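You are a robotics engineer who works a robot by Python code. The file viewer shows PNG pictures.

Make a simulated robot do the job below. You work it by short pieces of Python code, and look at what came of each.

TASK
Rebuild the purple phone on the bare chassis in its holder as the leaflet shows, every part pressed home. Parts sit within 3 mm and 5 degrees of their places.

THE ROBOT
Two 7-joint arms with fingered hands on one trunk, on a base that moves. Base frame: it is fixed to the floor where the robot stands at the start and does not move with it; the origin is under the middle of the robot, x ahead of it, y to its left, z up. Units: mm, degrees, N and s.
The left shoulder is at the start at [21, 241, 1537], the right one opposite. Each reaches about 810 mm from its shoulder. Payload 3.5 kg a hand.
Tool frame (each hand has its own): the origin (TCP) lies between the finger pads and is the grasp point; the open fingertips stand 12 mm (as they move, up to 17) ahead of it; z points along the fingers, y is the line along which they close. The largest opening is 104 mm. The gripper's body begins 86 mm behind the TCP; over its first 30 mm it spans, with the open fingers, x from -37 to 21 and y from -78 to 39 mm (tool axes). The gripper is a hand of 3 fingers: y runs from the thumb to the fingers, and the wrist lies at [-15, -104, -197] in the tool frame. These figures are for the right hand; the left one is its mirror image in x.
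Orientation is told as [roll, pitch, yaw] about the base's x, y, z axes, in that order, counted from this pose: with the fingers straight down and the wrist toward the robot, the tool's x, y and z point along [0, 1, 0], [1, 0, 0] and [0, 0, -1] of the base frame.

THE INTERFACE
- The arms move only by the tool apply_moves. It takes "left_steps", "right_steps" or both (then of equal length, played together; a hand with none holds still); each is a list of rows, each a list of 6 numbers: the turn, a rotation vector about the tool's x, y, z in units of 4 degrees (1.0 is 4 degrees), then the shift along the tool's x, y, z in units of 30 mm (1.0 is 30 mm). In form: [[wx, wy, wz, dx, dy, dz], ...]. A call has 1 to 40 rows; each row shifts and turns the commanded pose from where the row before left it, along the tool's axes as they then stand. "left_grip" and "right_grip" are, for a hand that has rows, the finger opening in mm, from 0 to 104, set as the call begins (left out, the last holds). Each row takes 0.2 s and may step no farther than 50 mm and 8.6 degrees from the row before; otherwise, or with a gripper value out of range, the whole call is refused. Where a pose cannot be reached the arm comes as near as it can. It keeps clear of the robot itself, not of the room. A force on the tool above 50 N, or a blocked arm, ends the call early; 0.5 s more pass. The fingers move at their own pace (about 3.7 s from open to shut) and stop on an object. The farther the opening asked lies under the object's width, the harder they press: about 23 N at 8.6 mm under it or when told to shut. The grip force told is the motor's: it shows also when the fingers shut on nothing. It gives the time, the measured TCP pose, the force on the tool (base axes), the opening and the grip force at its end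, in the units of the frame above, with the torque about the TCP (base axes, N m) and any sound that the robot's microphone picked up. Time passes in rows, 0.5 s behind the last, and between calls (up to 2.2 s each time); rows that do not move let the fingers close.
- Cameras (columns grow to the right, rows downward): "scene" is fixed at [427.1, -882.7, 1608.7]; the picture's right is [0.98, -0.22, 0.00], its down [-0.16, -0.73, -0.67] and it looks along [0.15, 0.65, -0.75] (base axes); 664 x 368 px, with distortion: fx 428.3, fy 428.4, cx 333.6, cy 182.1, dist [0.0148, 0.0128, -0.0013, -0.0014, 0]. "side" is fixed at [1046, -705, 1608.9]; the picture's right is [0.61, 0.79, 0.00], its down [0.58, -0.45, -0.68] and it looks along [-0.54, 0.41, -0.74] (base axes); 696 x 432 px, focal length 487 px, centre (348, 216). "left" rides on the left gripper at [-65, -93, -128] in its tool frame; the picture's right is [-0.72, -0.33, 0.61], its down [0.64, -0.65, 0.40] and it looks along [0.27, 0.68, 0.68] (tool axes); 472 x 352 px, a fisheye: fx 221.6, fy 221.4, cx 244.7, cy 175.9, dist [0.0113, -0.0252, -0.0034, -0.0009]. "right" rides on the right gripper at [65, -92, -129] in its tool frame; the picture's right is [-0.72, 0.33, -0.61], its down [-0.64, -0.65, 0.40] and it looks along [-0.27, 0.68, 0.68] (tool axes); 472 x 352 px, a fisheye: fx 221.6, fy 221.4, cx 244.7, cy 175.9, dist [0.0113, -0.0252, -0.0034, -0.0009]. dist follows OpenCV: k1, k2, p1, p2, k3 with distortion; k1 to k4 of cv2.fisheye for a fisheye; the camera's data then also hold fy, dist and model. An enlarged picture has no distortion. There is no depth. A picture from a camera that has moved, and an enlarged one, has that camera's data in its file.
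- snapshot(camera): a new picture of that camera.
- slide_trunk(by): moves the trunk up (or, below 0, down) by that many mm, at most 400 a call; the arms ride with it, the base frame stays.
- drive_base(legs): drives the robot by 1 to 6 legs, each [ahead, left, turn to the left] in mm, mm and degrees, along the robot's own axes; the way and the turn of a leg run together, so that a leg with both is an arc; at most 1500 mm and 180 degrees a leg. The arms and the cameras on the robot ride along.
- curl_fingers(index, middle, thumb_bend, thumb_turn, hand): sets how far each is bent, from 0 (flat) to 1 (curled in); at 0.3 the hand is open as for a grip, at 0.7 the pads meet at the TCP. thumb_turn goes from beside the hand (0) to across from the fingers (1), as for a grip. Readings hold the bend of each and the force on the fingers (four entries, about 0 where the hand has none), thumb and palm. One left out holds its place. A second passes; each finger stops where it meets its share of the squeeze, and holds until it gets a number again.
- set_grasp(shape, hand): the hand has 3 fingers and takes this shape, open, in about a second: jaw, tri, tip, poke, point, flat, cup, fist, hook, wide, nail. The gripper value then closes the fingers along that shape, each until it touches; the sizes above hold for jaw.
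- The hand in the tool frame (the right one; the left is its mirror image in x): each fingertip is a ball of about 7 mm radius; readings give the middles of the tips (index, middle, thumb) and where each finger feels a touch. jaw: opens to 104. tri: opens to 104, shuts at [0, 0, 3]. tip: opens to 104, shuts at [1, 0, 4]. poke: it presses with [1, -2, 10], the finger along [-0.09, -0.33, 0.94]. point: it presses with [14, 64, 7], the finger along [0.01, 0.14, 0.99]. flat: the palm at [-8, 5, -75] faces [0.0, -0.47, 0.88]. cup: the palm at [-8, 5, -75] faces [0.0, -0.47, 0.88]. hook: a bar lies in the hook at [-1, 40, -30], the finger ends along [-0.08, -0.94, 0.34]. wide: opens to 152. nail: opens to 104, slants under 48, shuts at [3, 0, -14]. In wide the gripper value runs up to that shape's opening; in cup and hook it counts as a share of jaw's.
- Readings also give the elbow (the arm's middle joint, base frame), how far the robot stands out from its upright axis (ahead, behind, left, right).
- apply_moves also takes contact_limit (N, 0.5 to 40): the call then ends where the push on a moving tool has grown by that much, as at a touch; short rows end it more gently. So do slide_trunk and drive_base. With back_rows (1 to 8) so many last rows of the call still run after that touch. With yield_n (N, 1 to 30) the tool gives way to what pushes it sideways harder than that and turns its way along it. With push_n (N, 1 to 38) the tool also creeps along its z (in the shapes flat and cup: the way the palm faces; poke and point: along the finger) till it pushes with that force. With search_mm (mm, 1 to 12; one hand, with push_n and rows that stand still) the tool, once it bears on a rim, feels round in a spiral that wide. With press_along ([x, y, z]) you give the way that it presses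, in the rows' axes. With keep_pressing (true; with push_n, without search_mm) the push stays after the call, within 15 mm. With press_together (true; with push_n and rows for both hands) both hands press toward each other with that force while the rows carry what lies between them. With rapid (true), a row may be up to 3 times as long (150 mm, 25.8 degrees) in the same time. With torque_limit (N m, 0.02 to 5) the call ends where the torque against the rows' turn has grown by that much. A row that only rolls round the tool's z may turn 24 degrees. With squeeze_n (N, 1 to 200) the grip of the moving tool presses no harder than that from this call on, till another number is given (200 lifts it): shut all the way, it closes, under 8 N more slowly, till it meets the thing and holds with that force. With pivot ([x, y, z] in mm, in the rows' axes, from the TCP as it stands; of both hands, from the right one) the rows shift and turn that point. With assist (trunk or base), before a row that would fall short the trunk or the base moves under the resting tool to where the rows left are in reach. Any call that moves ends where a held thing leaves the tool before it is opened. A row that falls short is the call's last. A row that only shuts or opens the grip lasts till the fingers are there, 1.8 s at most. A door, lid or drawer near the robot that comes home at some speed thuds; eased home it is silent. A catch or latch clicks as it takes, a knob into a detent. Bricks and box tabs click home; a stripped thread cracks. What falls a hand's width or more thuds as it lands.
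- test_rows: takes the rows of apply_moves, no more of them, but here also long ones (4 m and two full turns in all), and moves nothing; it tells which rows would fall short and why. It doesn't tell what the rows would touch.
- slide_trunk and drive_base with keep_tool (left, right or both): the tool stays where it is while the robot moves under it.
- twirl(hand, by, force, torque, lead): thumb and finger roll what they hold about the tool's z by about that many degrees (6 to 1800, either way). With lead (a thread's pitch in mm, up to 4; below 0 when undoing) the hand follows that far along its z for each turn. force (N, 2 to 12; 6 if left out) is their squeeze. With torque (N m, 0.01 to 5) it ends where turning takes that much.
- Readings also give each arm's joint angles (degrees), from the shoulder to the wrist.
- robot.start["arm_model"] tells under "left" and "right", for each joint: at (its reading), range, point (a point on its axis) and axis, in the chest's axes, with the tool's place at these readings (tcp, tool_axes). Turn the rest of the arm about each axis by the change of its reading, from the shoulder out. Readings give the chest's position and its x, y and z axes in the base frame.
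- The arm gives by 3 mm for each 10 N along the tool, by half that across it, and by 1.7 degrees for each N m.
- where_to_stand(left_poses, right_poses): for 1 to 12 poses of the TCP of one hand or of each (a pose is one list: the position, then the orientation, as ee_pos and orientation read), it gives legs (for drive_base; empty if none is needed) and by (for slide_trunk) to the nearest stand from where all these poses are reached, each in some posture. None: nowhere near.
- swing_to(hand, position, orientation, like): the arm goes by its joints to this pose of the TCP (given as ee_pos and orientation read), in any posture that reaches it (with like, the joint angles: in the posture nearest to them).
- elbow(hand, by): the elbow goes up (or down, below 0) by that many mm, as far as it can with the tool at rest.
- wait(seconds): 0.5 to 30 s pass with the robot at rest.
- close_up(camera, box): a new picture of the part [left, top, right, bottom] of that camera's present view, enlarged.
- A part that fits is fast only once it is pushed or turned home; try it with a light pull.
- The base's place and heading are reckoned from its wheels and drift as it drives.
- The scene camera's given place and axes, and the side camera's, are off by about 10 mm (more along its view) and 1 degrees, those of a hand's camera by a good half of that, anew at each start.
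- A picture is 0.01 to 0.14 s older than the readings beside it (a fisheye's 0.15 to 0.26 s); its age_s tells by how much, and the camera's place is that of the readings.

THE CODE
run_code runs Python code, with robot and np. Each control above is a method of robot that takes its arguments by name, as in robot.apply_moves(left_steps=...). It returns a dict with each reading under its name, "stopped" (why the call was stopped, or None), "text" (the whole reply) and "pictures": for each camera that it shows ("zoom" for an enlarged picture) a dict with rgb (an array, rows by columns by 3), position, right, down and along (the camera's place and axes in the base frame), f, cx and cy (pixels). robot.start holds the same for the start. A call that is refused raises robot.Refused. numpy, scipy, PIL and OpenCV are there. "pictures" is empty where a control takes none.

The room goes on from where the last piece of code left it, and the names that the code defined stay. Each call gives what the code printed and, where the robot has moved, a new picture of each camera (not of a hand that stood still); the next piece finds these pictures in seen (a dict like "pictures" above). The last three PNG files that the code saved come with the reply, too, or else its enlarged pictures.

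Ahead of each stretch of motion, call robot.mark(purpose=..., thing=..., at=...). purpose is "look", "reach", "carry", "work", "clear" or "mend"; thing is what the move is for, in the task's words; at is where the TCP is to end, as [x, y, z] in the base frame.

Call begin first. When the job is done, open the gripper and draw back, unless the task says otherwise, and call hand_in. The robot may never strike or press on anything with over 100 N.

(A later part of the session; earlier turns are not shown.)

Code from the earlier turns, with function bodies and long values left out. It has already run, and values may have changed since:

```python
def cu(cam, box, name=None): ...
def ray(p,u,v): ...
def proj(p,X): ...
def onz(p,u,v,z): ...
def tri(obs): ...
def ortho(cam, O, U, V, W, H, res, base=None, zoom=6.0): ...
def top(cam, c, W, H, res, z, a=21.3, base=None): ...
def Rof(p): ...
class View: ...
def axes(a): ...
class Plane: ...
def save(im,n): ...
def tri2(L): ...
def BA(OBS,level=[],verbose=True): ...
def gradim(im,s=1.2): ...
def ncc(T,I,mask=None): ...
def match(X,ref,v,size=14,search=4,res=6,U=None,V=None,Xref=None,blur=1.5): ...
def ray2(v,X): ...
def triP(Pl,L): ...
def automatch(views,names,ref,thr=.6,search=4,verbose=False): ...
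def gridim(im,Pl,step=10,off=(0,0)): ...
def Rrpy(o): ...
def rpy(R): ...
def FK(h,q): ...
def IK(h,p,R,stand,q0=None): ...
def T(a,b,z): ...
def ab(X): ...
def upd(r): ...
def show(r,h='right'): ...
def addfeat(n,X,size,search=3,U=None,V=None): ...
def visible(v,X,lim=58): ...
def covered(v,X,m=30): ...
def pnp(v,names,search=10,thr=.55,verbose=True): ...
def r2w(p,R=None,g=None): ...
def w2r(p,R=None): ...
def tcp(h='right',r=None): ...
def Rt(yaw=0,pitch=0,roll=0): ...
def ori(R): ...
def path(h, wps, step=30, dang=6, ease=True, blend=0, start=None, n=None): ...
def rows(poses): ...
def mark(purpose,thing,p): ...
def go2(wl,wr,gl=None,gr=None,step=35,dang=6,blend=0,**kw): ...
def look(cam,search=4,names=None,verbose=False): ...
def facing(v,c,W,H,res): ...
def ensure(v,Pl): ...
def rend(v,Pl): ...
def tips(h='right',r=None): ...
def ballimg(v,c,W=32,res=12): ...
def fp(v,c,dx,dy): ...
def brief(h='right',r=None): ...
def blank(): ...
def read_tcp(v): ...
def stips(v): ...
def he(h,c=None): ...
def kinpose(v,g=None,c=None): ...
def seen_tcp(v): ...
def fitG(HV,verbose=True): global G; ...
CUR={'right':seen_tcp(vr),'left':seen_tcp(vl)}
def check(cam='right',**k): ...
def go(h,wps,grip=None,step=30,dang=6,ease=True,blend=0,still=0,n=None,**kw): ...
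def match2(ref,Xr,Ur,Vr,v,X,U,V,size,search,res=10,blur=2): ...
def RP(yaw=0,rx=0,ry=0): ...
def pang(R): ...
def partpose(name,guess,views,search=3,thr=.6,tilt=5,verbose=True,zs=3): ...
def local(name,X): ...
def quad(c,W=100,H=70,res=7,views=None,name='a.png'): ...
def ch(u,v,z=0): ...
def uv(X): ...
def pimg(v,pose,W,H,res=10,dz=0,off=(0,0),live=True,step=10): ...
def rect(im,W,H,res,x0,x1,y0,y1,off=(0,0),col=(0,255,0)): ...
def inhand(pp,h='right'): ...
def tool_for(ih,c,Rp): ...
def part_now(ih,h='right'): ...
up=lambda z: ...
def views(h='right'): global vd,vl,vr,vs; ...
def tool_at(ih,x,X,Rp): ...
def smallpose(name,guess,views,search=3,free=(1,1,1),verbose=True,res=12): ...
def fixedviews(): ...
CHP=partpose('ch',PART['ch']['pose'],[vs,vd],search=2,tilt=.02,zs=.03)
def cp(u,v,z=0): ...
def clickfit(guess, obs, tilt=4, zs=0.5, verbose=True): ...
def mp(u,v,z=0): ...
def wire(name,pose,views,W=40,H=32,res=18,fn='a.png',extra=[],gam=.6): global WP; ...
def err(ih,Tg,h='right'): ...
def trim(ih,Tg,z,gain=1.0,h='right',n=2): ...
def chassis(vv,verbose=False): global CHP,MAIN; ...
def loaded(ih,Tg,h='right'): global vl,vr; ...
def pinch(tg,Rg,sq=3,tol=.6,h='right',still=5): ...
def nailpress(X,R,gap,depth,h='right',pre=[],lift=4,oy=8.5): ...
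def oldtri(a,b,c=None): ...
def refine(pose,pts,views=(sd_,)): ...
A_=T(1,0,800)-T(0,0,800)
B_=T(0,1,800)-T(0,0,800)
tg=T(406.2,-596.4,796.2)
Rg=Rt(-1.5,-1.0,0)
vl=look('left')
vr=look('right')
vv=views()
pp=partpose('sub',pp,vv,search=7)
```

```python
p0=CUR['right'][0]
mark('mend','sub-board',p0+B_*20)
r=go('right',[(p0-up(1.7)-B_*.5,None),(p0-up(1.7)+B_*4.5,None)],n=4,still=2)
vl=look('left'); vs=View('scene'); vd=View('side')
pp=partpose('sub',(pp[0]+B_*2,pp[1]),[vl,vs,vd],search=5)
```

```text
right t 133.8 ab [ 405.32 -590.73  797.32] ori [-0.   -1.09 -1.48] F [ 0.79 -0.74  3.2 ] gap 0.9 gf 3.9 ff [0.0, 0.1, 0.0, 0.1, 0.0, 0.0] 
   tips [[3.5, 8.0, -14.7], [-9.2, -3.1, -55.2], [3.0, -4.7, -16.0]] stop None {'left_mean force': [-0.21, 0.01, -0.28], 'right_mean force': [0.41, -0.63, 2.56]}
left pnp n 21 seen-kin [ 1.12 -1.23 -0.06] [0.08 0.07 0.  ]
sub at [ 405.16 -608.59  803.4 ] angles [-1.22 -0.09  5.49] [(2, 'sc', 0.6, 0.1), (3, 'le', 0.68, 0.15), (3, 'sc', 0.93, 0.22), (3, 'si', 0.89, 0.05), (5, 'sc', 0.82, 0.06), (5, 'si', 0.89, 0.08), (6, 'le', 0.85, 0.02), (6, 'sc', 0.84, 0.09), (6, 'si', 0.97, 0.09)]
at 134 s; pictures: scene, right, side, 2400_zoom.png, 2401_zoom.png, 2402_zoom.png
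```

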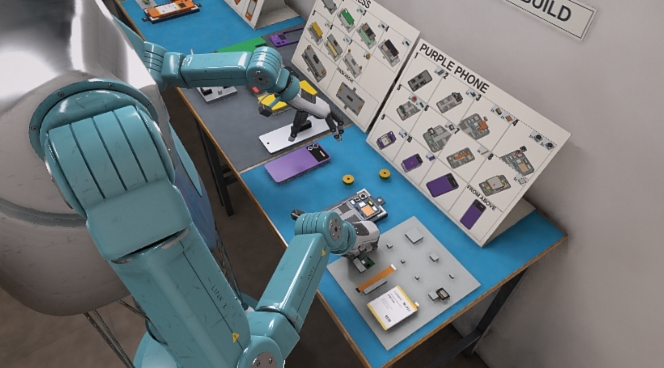

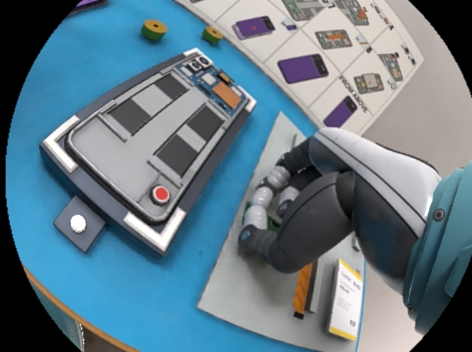

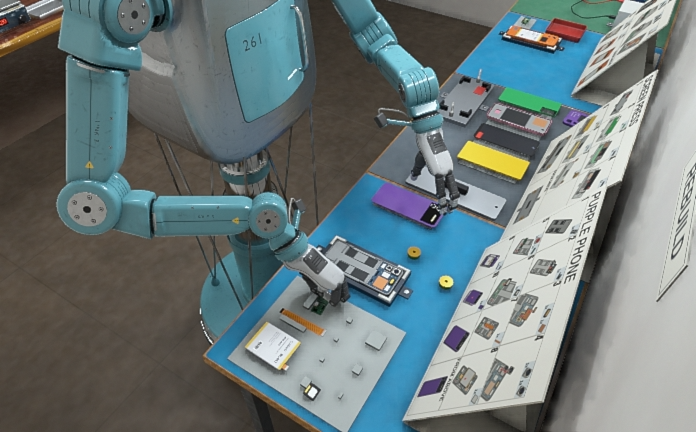

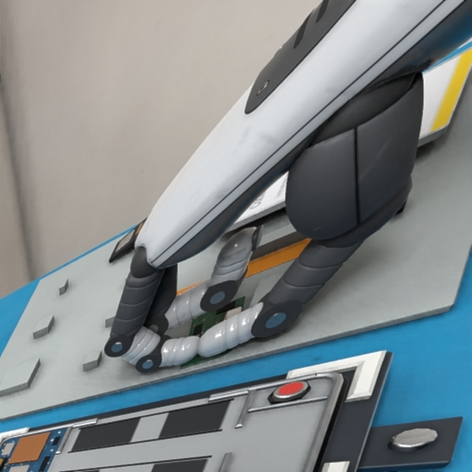

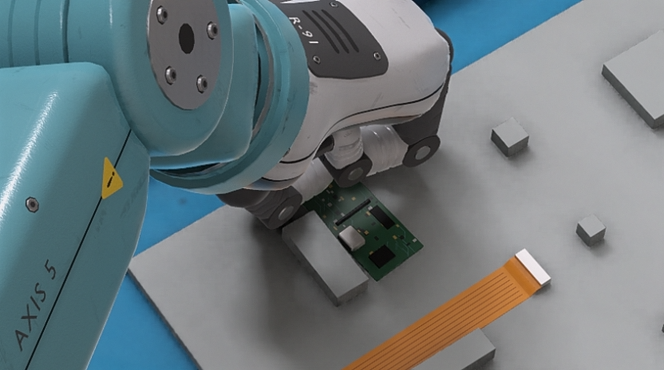

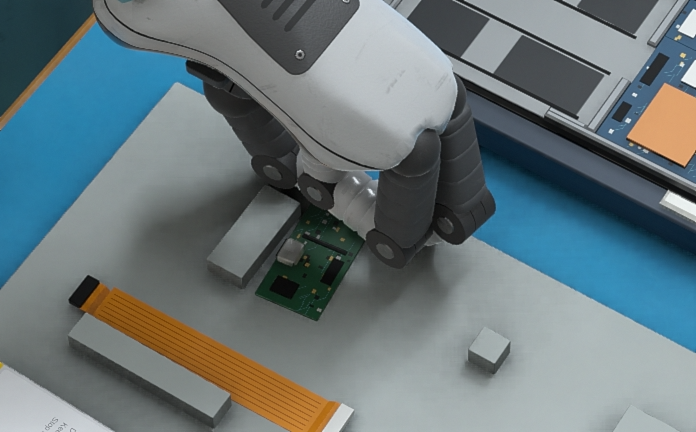

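```python
ims=[pimg(v,(T(440,-630,z),RP(0)),130,160,res=5) for v,z in((vs,809.5),(vd,802.1))]
save(np.hstack(ims),'a.png')
```

```text
at 134 s; pictures: a.png
```

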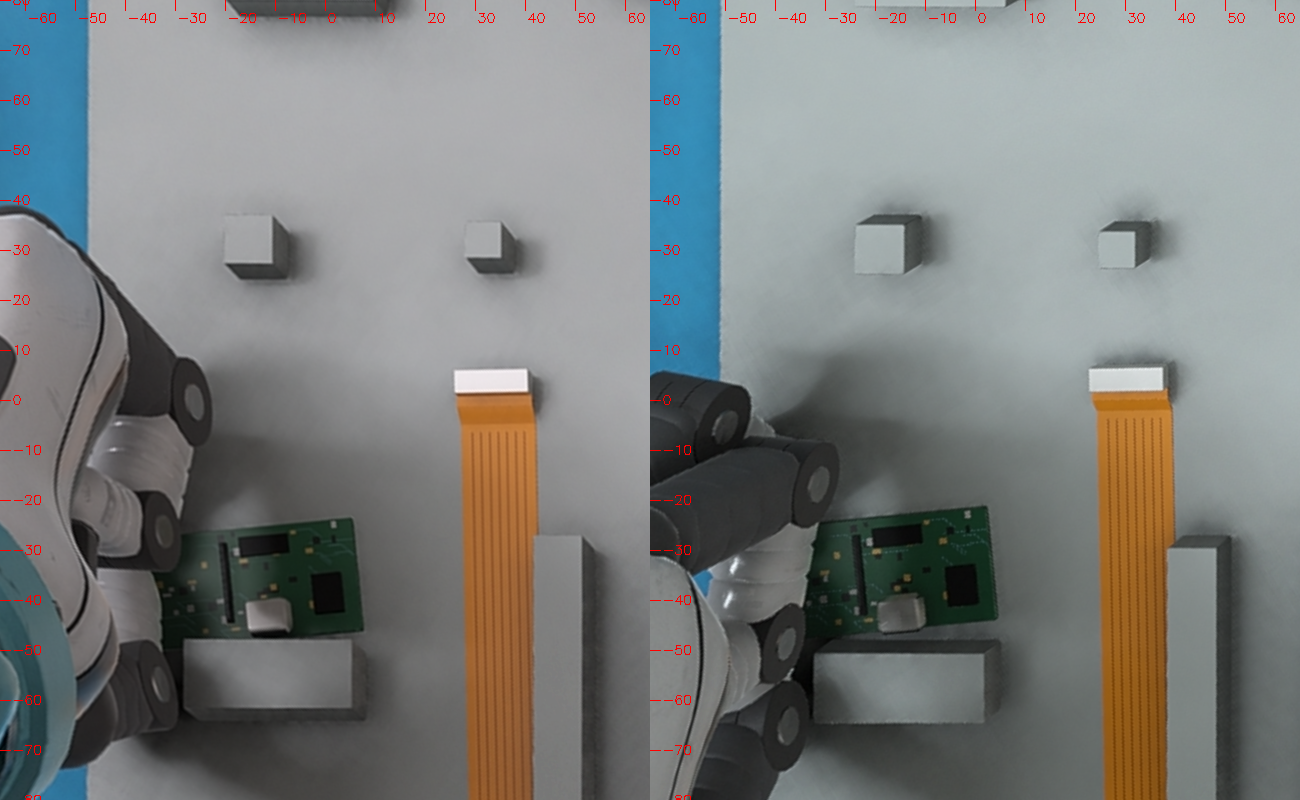

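```python
ih=inhand((pp[0],RP(5.5)))
p1,R1=tool_for(ih,T(411,-603.5,803.4),RP(-5)); p2,R2=tool_for(ih,T(416.5,-598,803.4),RP(-21))
print(ab(p1),ab(p2),ori(R2))
mark('mend','sub-board',p2)
r=go('right',[(p1,R1),(p2,R2)],step=5,dang=4.5,blend=3,still=2)
vl=look('left'); vs=View('scene'); vd=View('side')
pp=partpose('sub',(T(416.5,-598,803.4),RP(-20)),[vl,vs,vd],search=6)
vr=look('right')
wire('sub',pp,[vr,vl,vs,vd],W=110,H=80,res=6)
```

```text
[ 415.11 -586.7   794.72] [ 425.08 -582.99  794.72] [ -0.03  -1.12 -27.96]
right t 136.1 ab [ 424.79 -583.33  795.22] ori [ -0.01  -0.99 -27.98] F [-0.8   0.42  0.6 ] gap 0.8 gf 3.0 ff [0.0, 0.1, 0.0, 0.1, 0.0, 0.0] 
   tips [[3.5, 8.0, -14.7], [-8.8, -2.4, -53.5], [3.0, -4.7, -16.0]] stop None {'left_mean force': [0.02, -0.25, 0.01], 'right_mean force': [-0.24, 0.04, 0.74]}
left pnp n 21 seen-kin [ 1.19 -1.21 -0.14] [0.08 0.07 0.  ]
sub at [ 418.85 -602.57  802.33] angles [  0.     0.55 -17.55] [(6, 'si', 0.69, 0.0)]
right pnp n 15 seen-kin [-0.23  0.43  0.44] [-0.02 -0.04 -0.07]
at 136 s; pictures: scene, right, side, a.png
```

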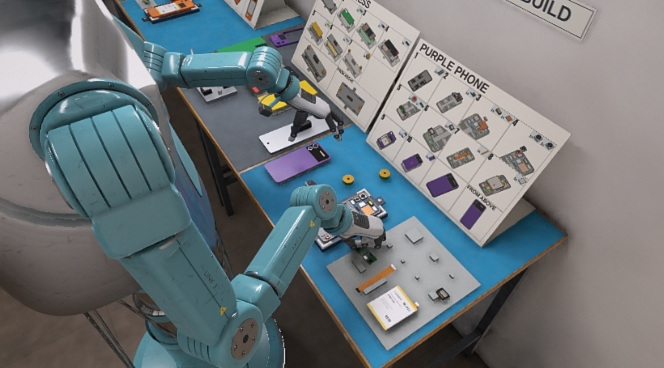

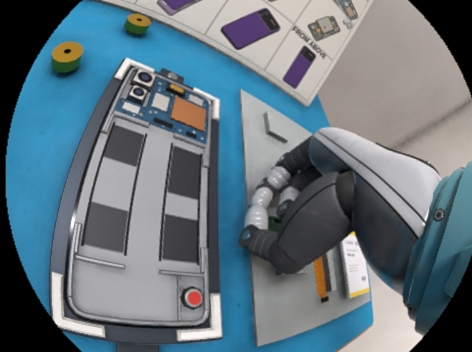

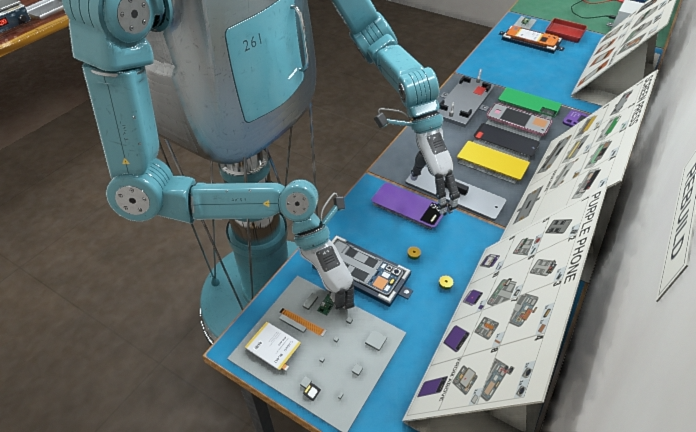

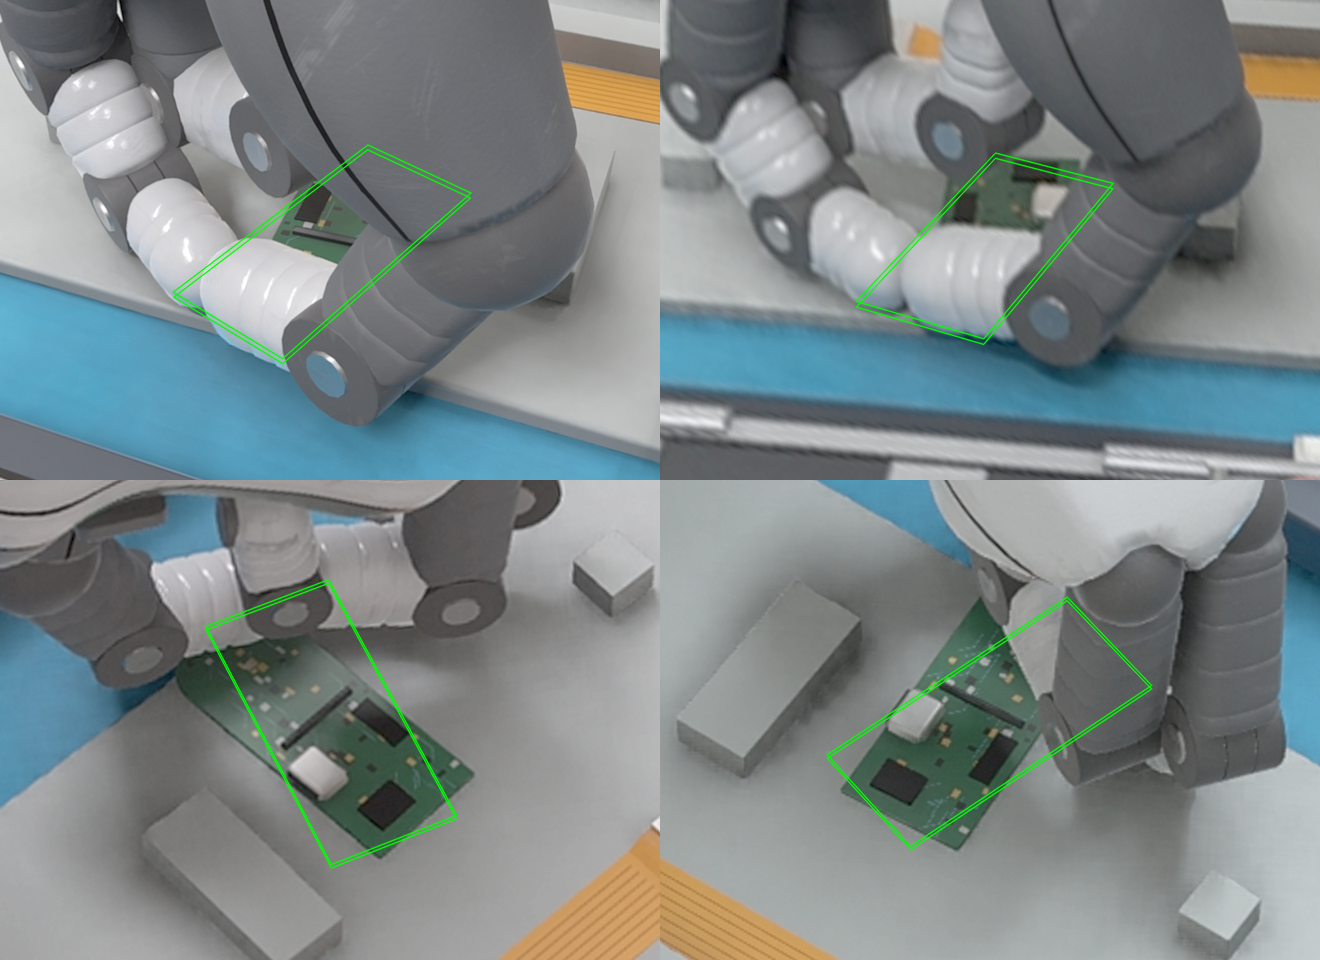

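```python
pp=partpose('sub',(T(416.5,-603,803.4),RP(1)),[vr,vl,vs,vd],search=7)
print(ab(seen_tcp(vr)[0]),ab(stips(vr)))
wire('sub',pp,[vr,vl,vs,vd],W=80,H=60,res=8)
```

```text
sub at [ 416.21 -602.43  803.39] angles [ 0.62 -0.01  3.64] [(0, 'sc', 0.7, 0.06), (2, 'sc', 0.92, 0.06), (2, 'si', 0.92, 0.07), (3, 'sc', 0.95, 0.14), (3, 'si', 0.9, 0.05), (4, 'sc', 0.61, 0.03), (5, 'sc', 0.9, 0.05), (5, 'si', 0.72, 0.07), (6, 'le', 0.89, 0.13), (6, 'sc', 0.88, 0.13), (6, 'si', 0.96, 0.02)]
[ 424.55 -582.88  795.65] [[ 433.03 -583.42  810.49]
 [ 417.45 -589.05  849.1 ]
 [ 421.56 -577.88  811.56]]
at 136 s; pictures: a.png
```

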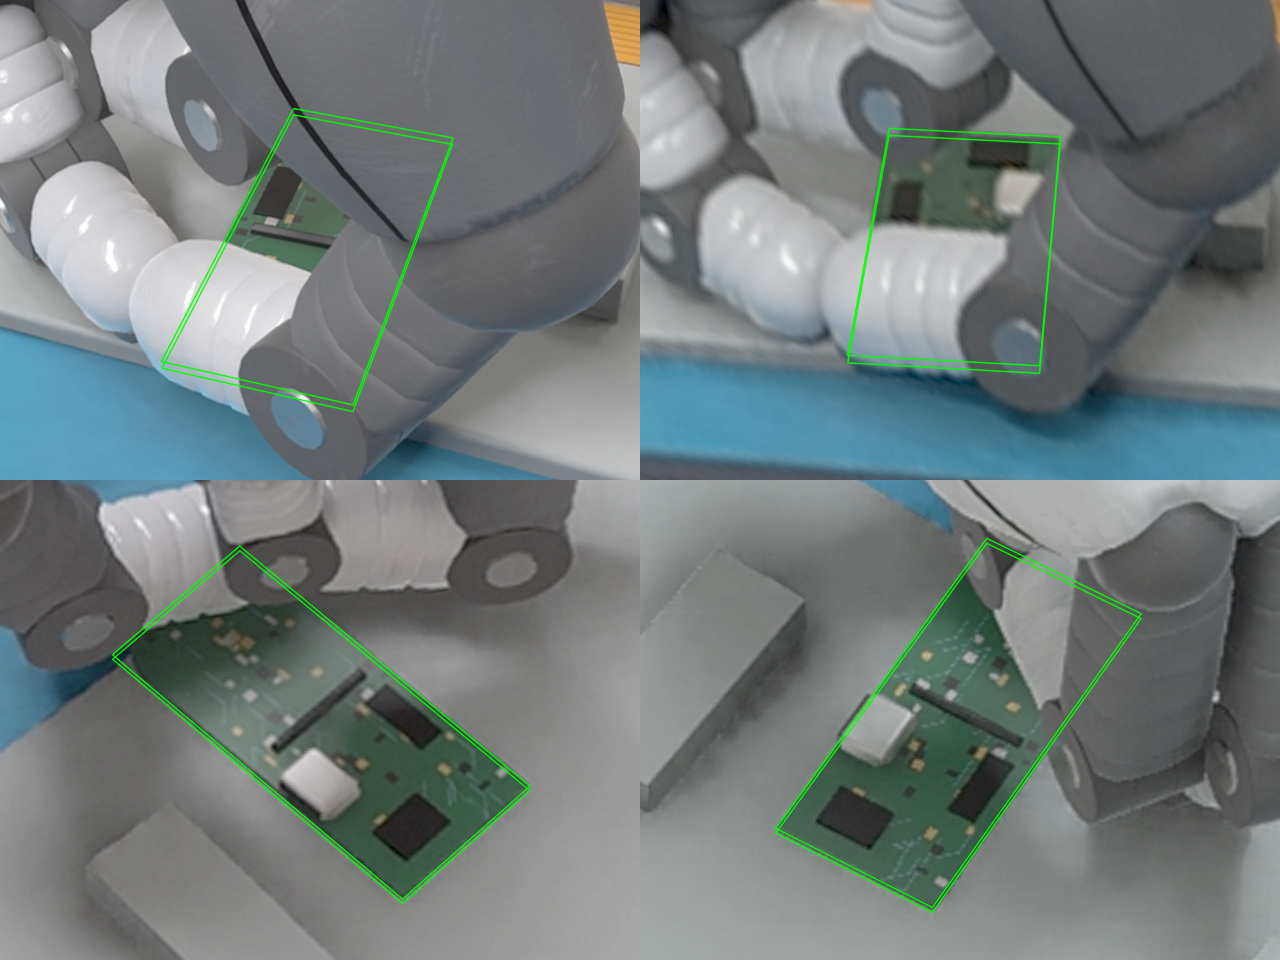

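```python
CUR['right']=seen_tcp(vr)
p0=CUR['right'][0]; Rg=Rt(-8,-1,0); off=np.array([3.5,3,-6.2])
X=pp[0]+pp[1]@np.array([-8,1,0]); p1=X-Rg@off; print(ab(p1))
mark('mend','sub-board',p1+B_*11.5)
r=go('right',[(p0+up(5),None),(p1+up(3.5),Rg),(p1-up(1.6),Rg),(p1-up(1.6)+B_*11.5,Rg)],step=4.5,dang=5,blend=1,still=2)
vl=look('left'); vs=View('scene'); vd=View('side'); vr=look('right')
pp=partpose('sub',(pp[0]+B_*10,pp[1]),[vr,vl,vs,vd],search=6)
print(ab(seen_tcp(vr)[0]),ab(stips(vr)))
wire('sub',pp,[vr,vl,vs,vd],W=110,H=80,res=6)
```

```text
[ 413.35 -597.44  797.14]
right t 139.4 ab [ 414.6  -585.69  796.42] ori [-0.1  -1.19 -7.78] F [-0.01 -1.39  4.6 ] gap 1.2 gf 3.9 ff [5.3, 0.0, 0.1, 0.1, 0.0, 0.0] 
   tips [[3.5, 8.0, -14.7], [-8.5, -2.9, -54.9], [3.0, -4.7, -16.0]] stop None {'left_mean force': [0.14, 0.28, 0.49], 'right_mean force': [-0.13, -0.44, 3.97], 'right_touch': [[5.8, 8.6, -10.4], None, None]}
left pnp n 21 seen-kin [ 1.13 -1.29 -0.08] [0.07 0.07 0.  ]
right pnp n 20 seen-kin [-0.1  -1.52 -0.54] [-0.16 -0.14 -0.15]
sub at [ 416.3 -592.1  803.5] angles [ 0.19 -0.34  4.75] [(0, 'ri', 0.86, 0.07), (0, 'le', 0.9, 0.02), (1, 'ri', 0.98, 0.07), (1, 'le', 0.93, 0.04), (3, 'ri', 0.72, 0.04), (3, 'sc', 0.9, 0.08), (3, 'si', 0.92, 0.07), (4, 'ri', 1.0, 0.1), (4, 'le', 0.91, 0.06), (6, 'sc', 0.81, 0.14), (6, 'si', 0.96, 0.03)]
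[ 414.48 -587.19  795.9 ] [[ 422.55 -584.72  810.77]
 [ 409.19 -594.8   850.75]
 [ 409.87 -583.45  811.77]]
at 139 s; pictures: scene, right, side, a.png
```

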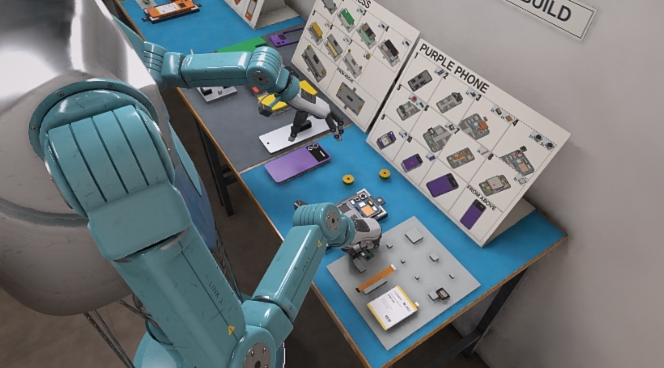

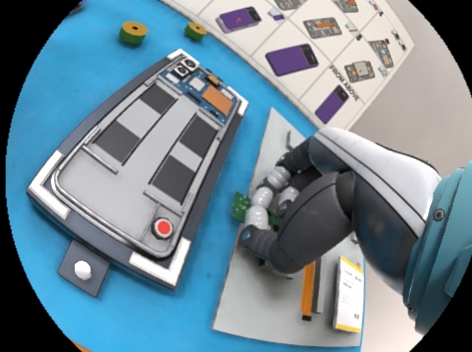

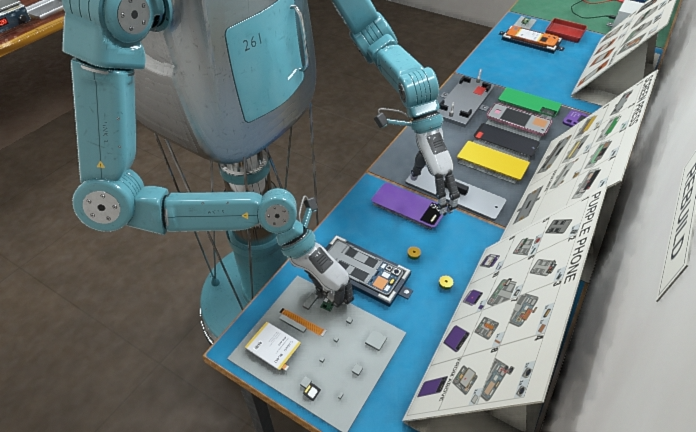

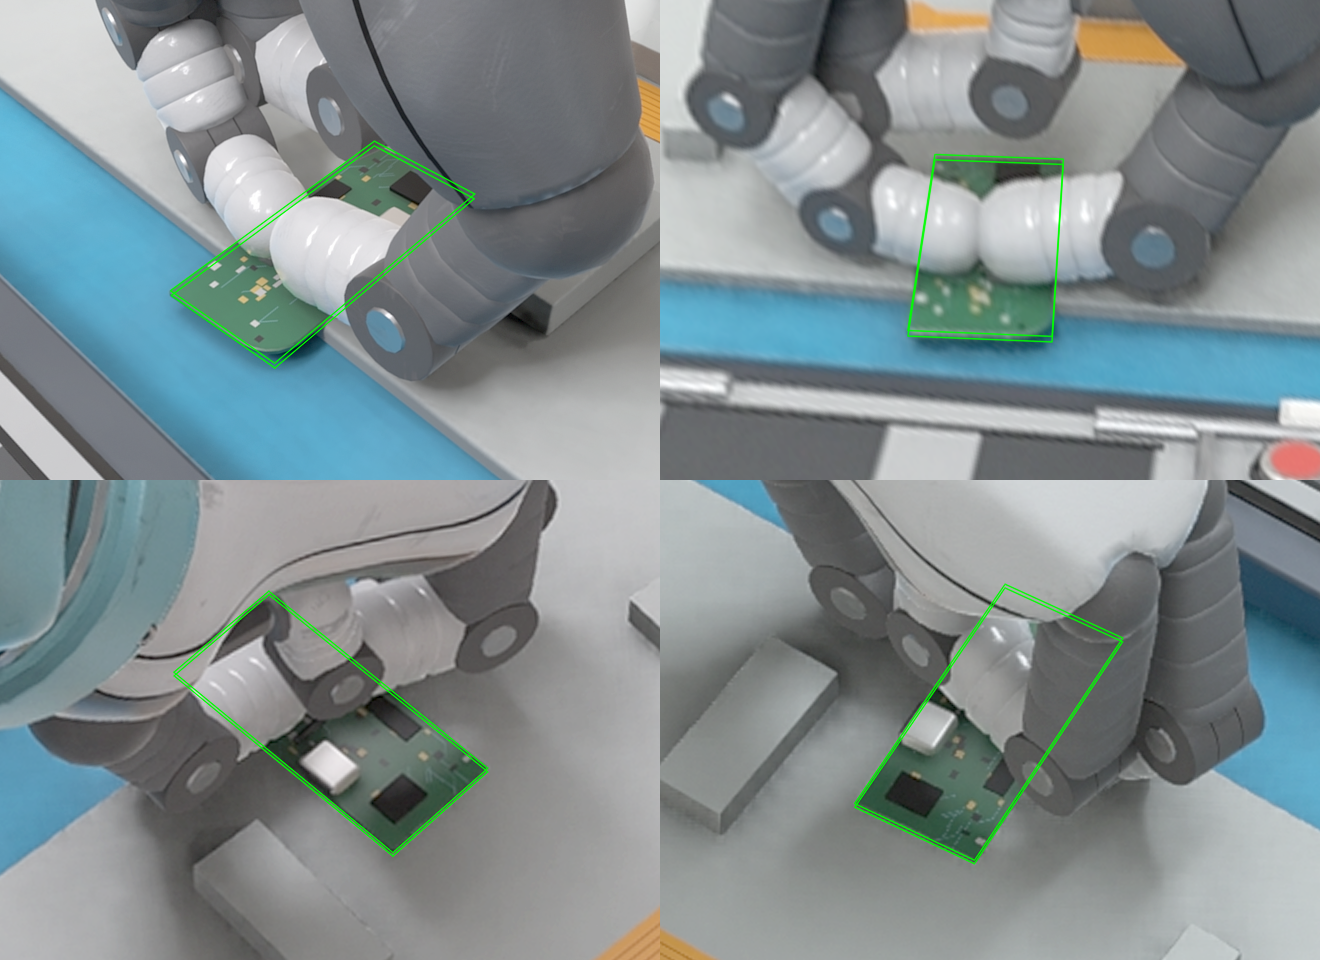

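```python
p0=CUR['right'][0]; Rg=Rt(1.5,-1.8,0)
X=pp[0]+pp[1]@np.array([-2.5,0,0]); tg=X-Rg@np.array([2.5,-.8,-7.4]); print(ab(tg))
mark('reach','sub-board',tg)
r=go('right',[(p0+up(6),None),(tg+up(6.5),Rg)],grip=30,n=5,blend=2)
r=go('right',[(tg-up(1.5),Rg)],n=4,still=2)
vr=look('right'); vl=look('left'); print(ab(seen_tcp(vr)[0]),ab(stips(vr)))
pp=partpose('sub',pp,[vr,vl],search=2)
quad(X+up(2),60,40,10,views=[vr,vl])
```

```text
[ 417.19 -592.08  796.11]
right t 140.9 ab [ 416.21 -592.17  802.02] ori [-0.3  -1.79  1.82] F [ 0.18  1.   -0.1 ] gap 29.3 gf 0.0 ff [0.1, 0.0, 0.0, 0.1, 0.1, 0.0] 
   tips [[2.5, 22.5, -13.9], [-8.9, -4.1, -46.9], [1.6, -21.6, -15.2]] stop None {}
right t 142.1 ab [ 419.04 -590.35  796.02] ori [-0.2  -1.79  1.82] F [-1.44 -0.4   5.3 ] gap 29.5 gf 0.1 ff [0.6, 0.0, 0.1, 0.0, 5.3, 0.1] 
   tips [[2.5, 22.5, -13.9], [-8.9, -4.1, -46.9], [1.6, -21.6, -15.2]] stop None {'left_mean force': [0.05, 0.04, -0.16], 'right_mean force': [-1.09, -0.37, 5.96], 'right_touch': [[5.7, 18.3, -6.2], None, [-1.3, -23.8, -7.8]]}
right pnp n 20 seen-kin [-1.   -1.52  0.26] [ 0.02 -0.06 -0.11]
left pnp n 21 seen-kin [ 1.14 -1.27 -0.01] [0.07 0.05 0.  ]
[ 418.01 -591.83  796.25] [[ 439.96 -588.63  810.86]
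 [ 412.65 -600.75  843.02]
 [ 395.89 -590.85  810.74]]
sub at [ 416.   -591.79  803.39] angles [ 0.59 -0.02  4.62] [(0, 'ri', 0.99, 0.01), (0, 'le', 0.93, 0.02), (1, 'ri', 0.98, 0.02), (1, 'le', 0.93, 0.01), (2, 'ri', 0.99, 0.01), (2, 'le', 0.92, 0.02), (3, 'ri', 0.97, 0.02), (3, 'le', 0.91, 0.0), (4, 'ri', 1.0, 0.0), (4, 'le', 0.91, 0.01), (5, 'ri', 0.99, 0.01), (5, 'le', 0.93, 0.05), (6, 'le', 0.93, 0.03)]
at 142 s; pictures: scene, right, side, a.png
```

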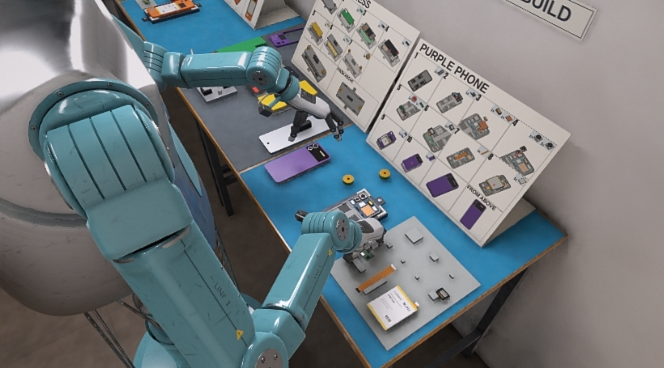

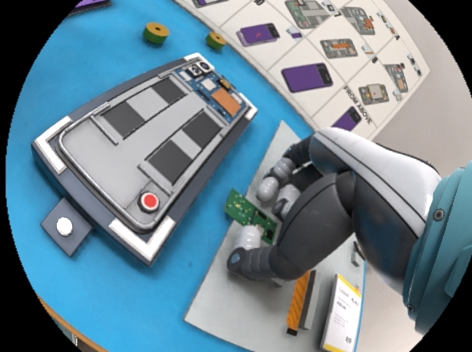

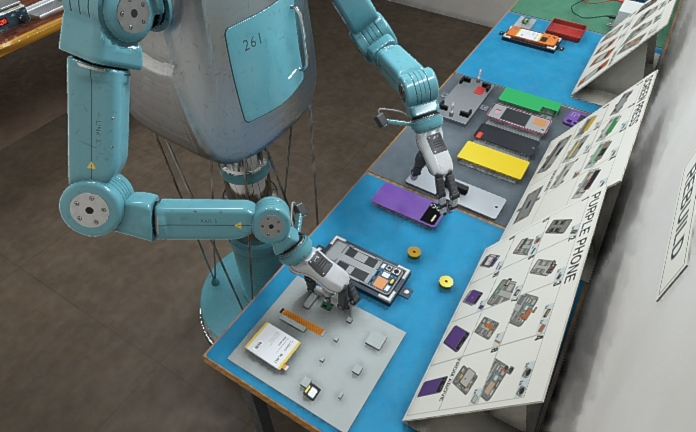

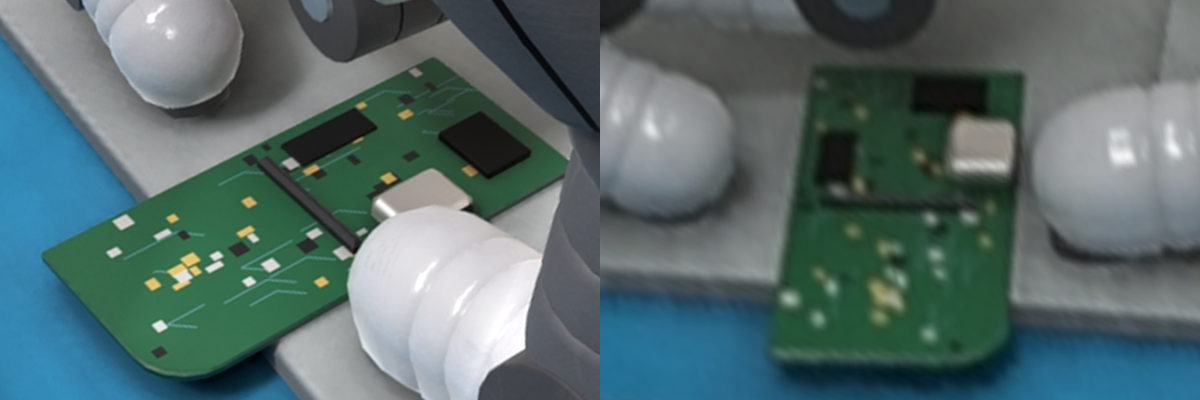

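```python
r=go('right',[(CUR['right'][0]+up(.2)-A_*.6,Rt(1.5,-1.2,0))],n=1,grip=0,still=6,squeeze_n=5)
vr=look('right'); vl=look('left'); print(ab(seen_tcp(vr)[0]),ab(stips(vr)))
pp=partpose('sub',pp,[vr,vl],search=3)
quad(X+up(2),60,40,10,views=[vr,vl])
```

```text
right t 143.9 ab [ 416.37 -592.34  796.92] ori [ 0.3  -1.49  1.82] F [-1.05 -0.77  5.7 ] gap 15.6 gf 5.0 ff [6.9, 0.0, 0.0, 0.0, 7.9, 0.0] 
   tips [[3.7, 14.2, -14.1], [-9.0, -4.6, -54.9], [2.2, -16.1, -15.9]] stop None {'left_mean force': [-0.25, -0.03, 0.16], 'right_mean force': [-0.26, -0.02, 4.61], 'right_touch': [[2.9, 8.6, -8.0], None, [-0.3, -11.5, -6.9]]}
right pnp n 20 seen-kin [ 0.96  0.55 -0.67] [-0.07 -0.1  -0.13]
left pnp n 21 seen-kin [ 1.17 -1.3  -0.04] [-0.    0.11  0.01]
[ 417.3  -591.77  796.25] [[ 430.98 -587.71  810.75]
 [ 411.45 -601.16  850.96]
 [ 400.7  -590.12  811.71]]
sub at [ 417.21 -591.91  803.4 ] angles [ 0.44 -0.06  6.54] [(0, 'ri', 0.99, 0.01), (0, 'le', 0.92, 0.02), (1, 'ri', 0.98, 0.02), (1, 'le', 0.93, 0.05), (2, 'ri', 0.79, 0.01), (2, 'le', 0.91, 0.02), (3, 'ri', 0.98, 0.02), (4, 'ri', 1.0, 0.01), (4, 'le', 0.91, 0.0), (5, 'ri', 0.99, 0.01), (5, 'le', 0.91, 0.04), (6, 'le', 0.92, 0.03)]
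at 144 s; pictures: scene, right, side, a.png
```

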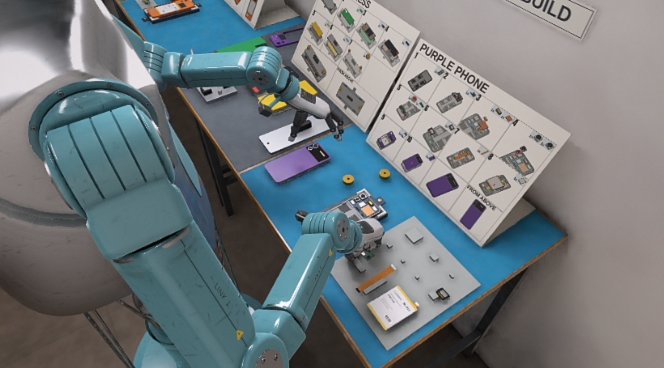

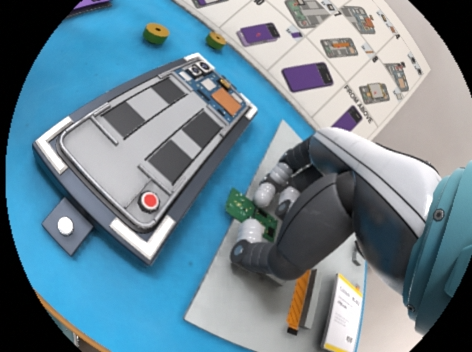

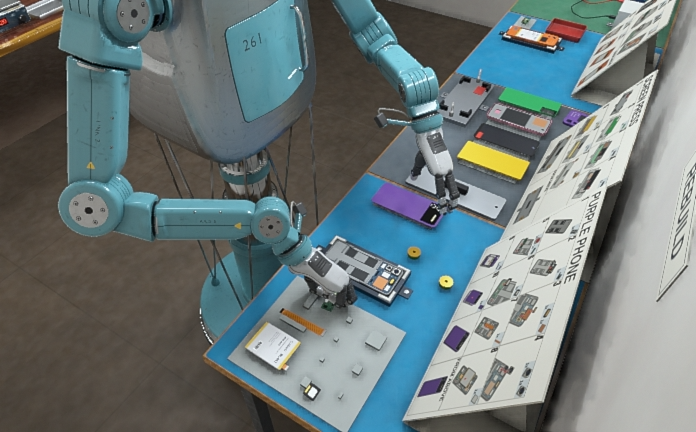

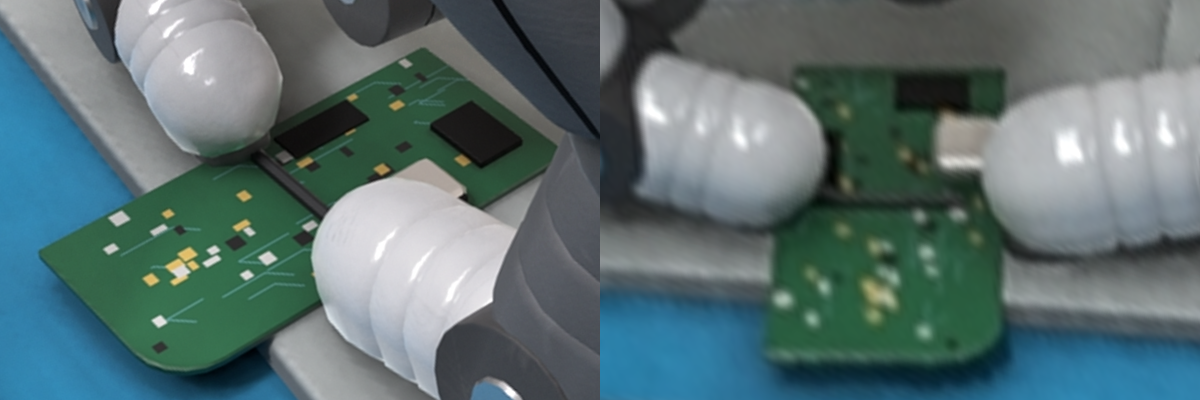

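```python
mark('carry','sub-board',cp(-7.6,-66.5,-7))
p0=CUR['right'][0]
r=go('right',[(p0+up(4),None),(p0+up(20),None)],step=6,still=2)
vv=views()
pp=partpose('sub',(pp[0]+up(CUR['right'][0][2]-796.25)*(0 if r['stopped'] else 1),pp[1]),vv,search=5)
wire('sub',pp,vv,W=80,H=60,res=8)
```

```text
right t 145.4 ab [ 416.6  -592.    815.52] ori [ 0.1  -1.19  1.82] F [ 0.41 -0.59 -0.6 ] gap 15.6 gf 2.3 ff [2.6, 0.1, 0.0, 0.1, 2.7, 0.0] 
   tips [[3.7, 14.2, -14.1], [-8.9, -3.1, -54.2], [2.1, -17.6, -14.8]] stop None {'left_mean force': [-0.22, -0.07, 0.11], 'right_mean force': [-0.14, 0.36, 0.37], 'right_touch': [[0.9, 9.3, -8.0], None, [-1.7, -11.3, -8.4]]}
right pnp n 22 seen-kin [ 0.48 -0.57 -0.88] [ 0.06 -0.22 -0.13]
 seen tcp [ 417.09 -592.51  814.55] [ 0.15 -1.41  1.7 ] expected [ 416.59 -592.08  814.81] [ 0.  -1.2  1.5] tips [[430.82, -588.44, 829.0], [399.08, -590.98, 828.92]]
left pnp n 21 seen-kin [ 1.21 -1.28 -0.03] [0.08 0.07 0.  ]
sub at [ 417.13 -592.71  821.25] angles [-0.97 -1.29  6.76] [(0, 'ri', 0.99, 0.02), (0, 'le', 0.94, 0.02), (1, 'ri', 0.99, 0.03), (1, 'le', 0.95, 0.04), (2, 'ri', 0.8, 0.02), (2, 'le', 0.93, 0.03), (3, 'ri', 0.98, 0.03), (3, 'sc', 0.93, 0.12), (3, 'si', 0.92, 0.12), (4, 'ri', 0.99, 0.02), (4, 'le', 0.93, 0.01), (5, 'ri', 0.99, 0.01), (5, 'le', 0.94, 0.02), (6, 'le', 0.92, 0.12), (6, 'sc', 0.81, 0.13), (6, 'si', 0.97, 0.08)]
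at 145 s; pictures: scene, right, side, a.png
```

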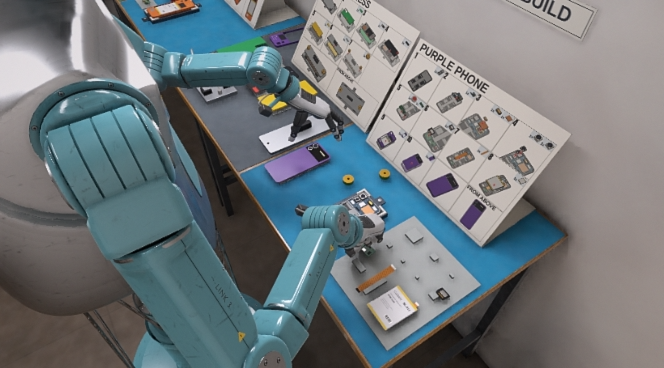

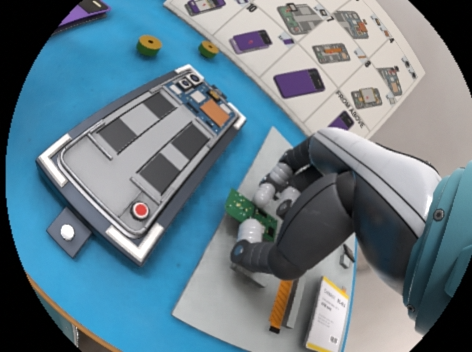

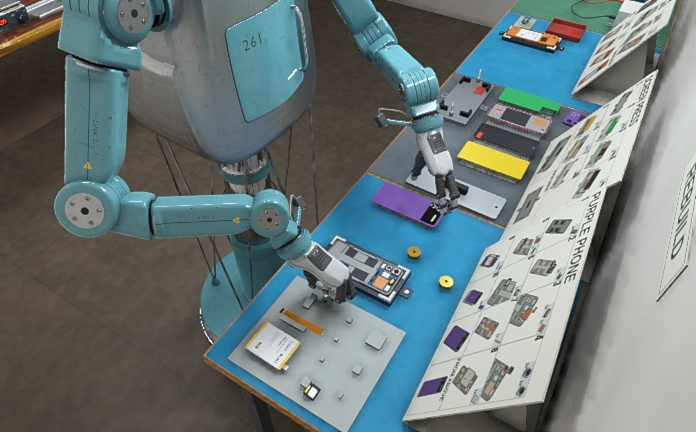

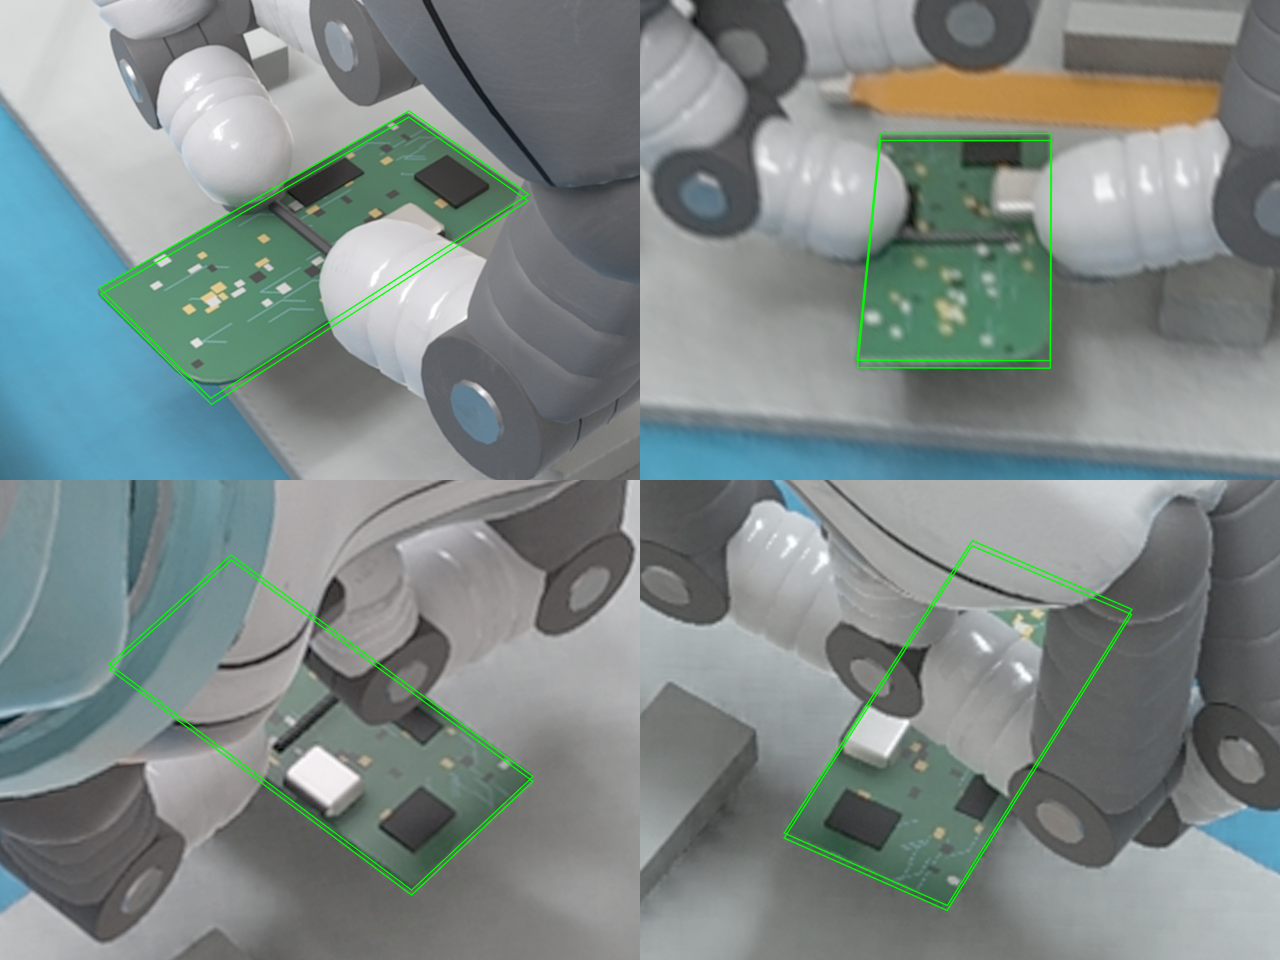

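```python
IH=inhand(pp); print(IH[0]); chassis(vv)
Tg=(cp(-7.6,-66.5,1.2),CHP[1])
ims=[]
for v in (vr,vl):
    im=pimg(v,(cp(0,-66,2.0),CHP[1]),84,40,res=15,step=5); im=np.ascontiguousarray(im)
    rect(im,84,40,15,-7.6-25.45,-7.6+25.45,-.5-11.35,-.5+11.35); ims.append(im)
save(np.vstack(ims),'a.png')
```

```text
[-0.18  0.2  -6.7 ]
chassis [-0.07  0.34  0.06] [-0.02 -0.01  0.03]
at 145 s; pictures: a.png
```

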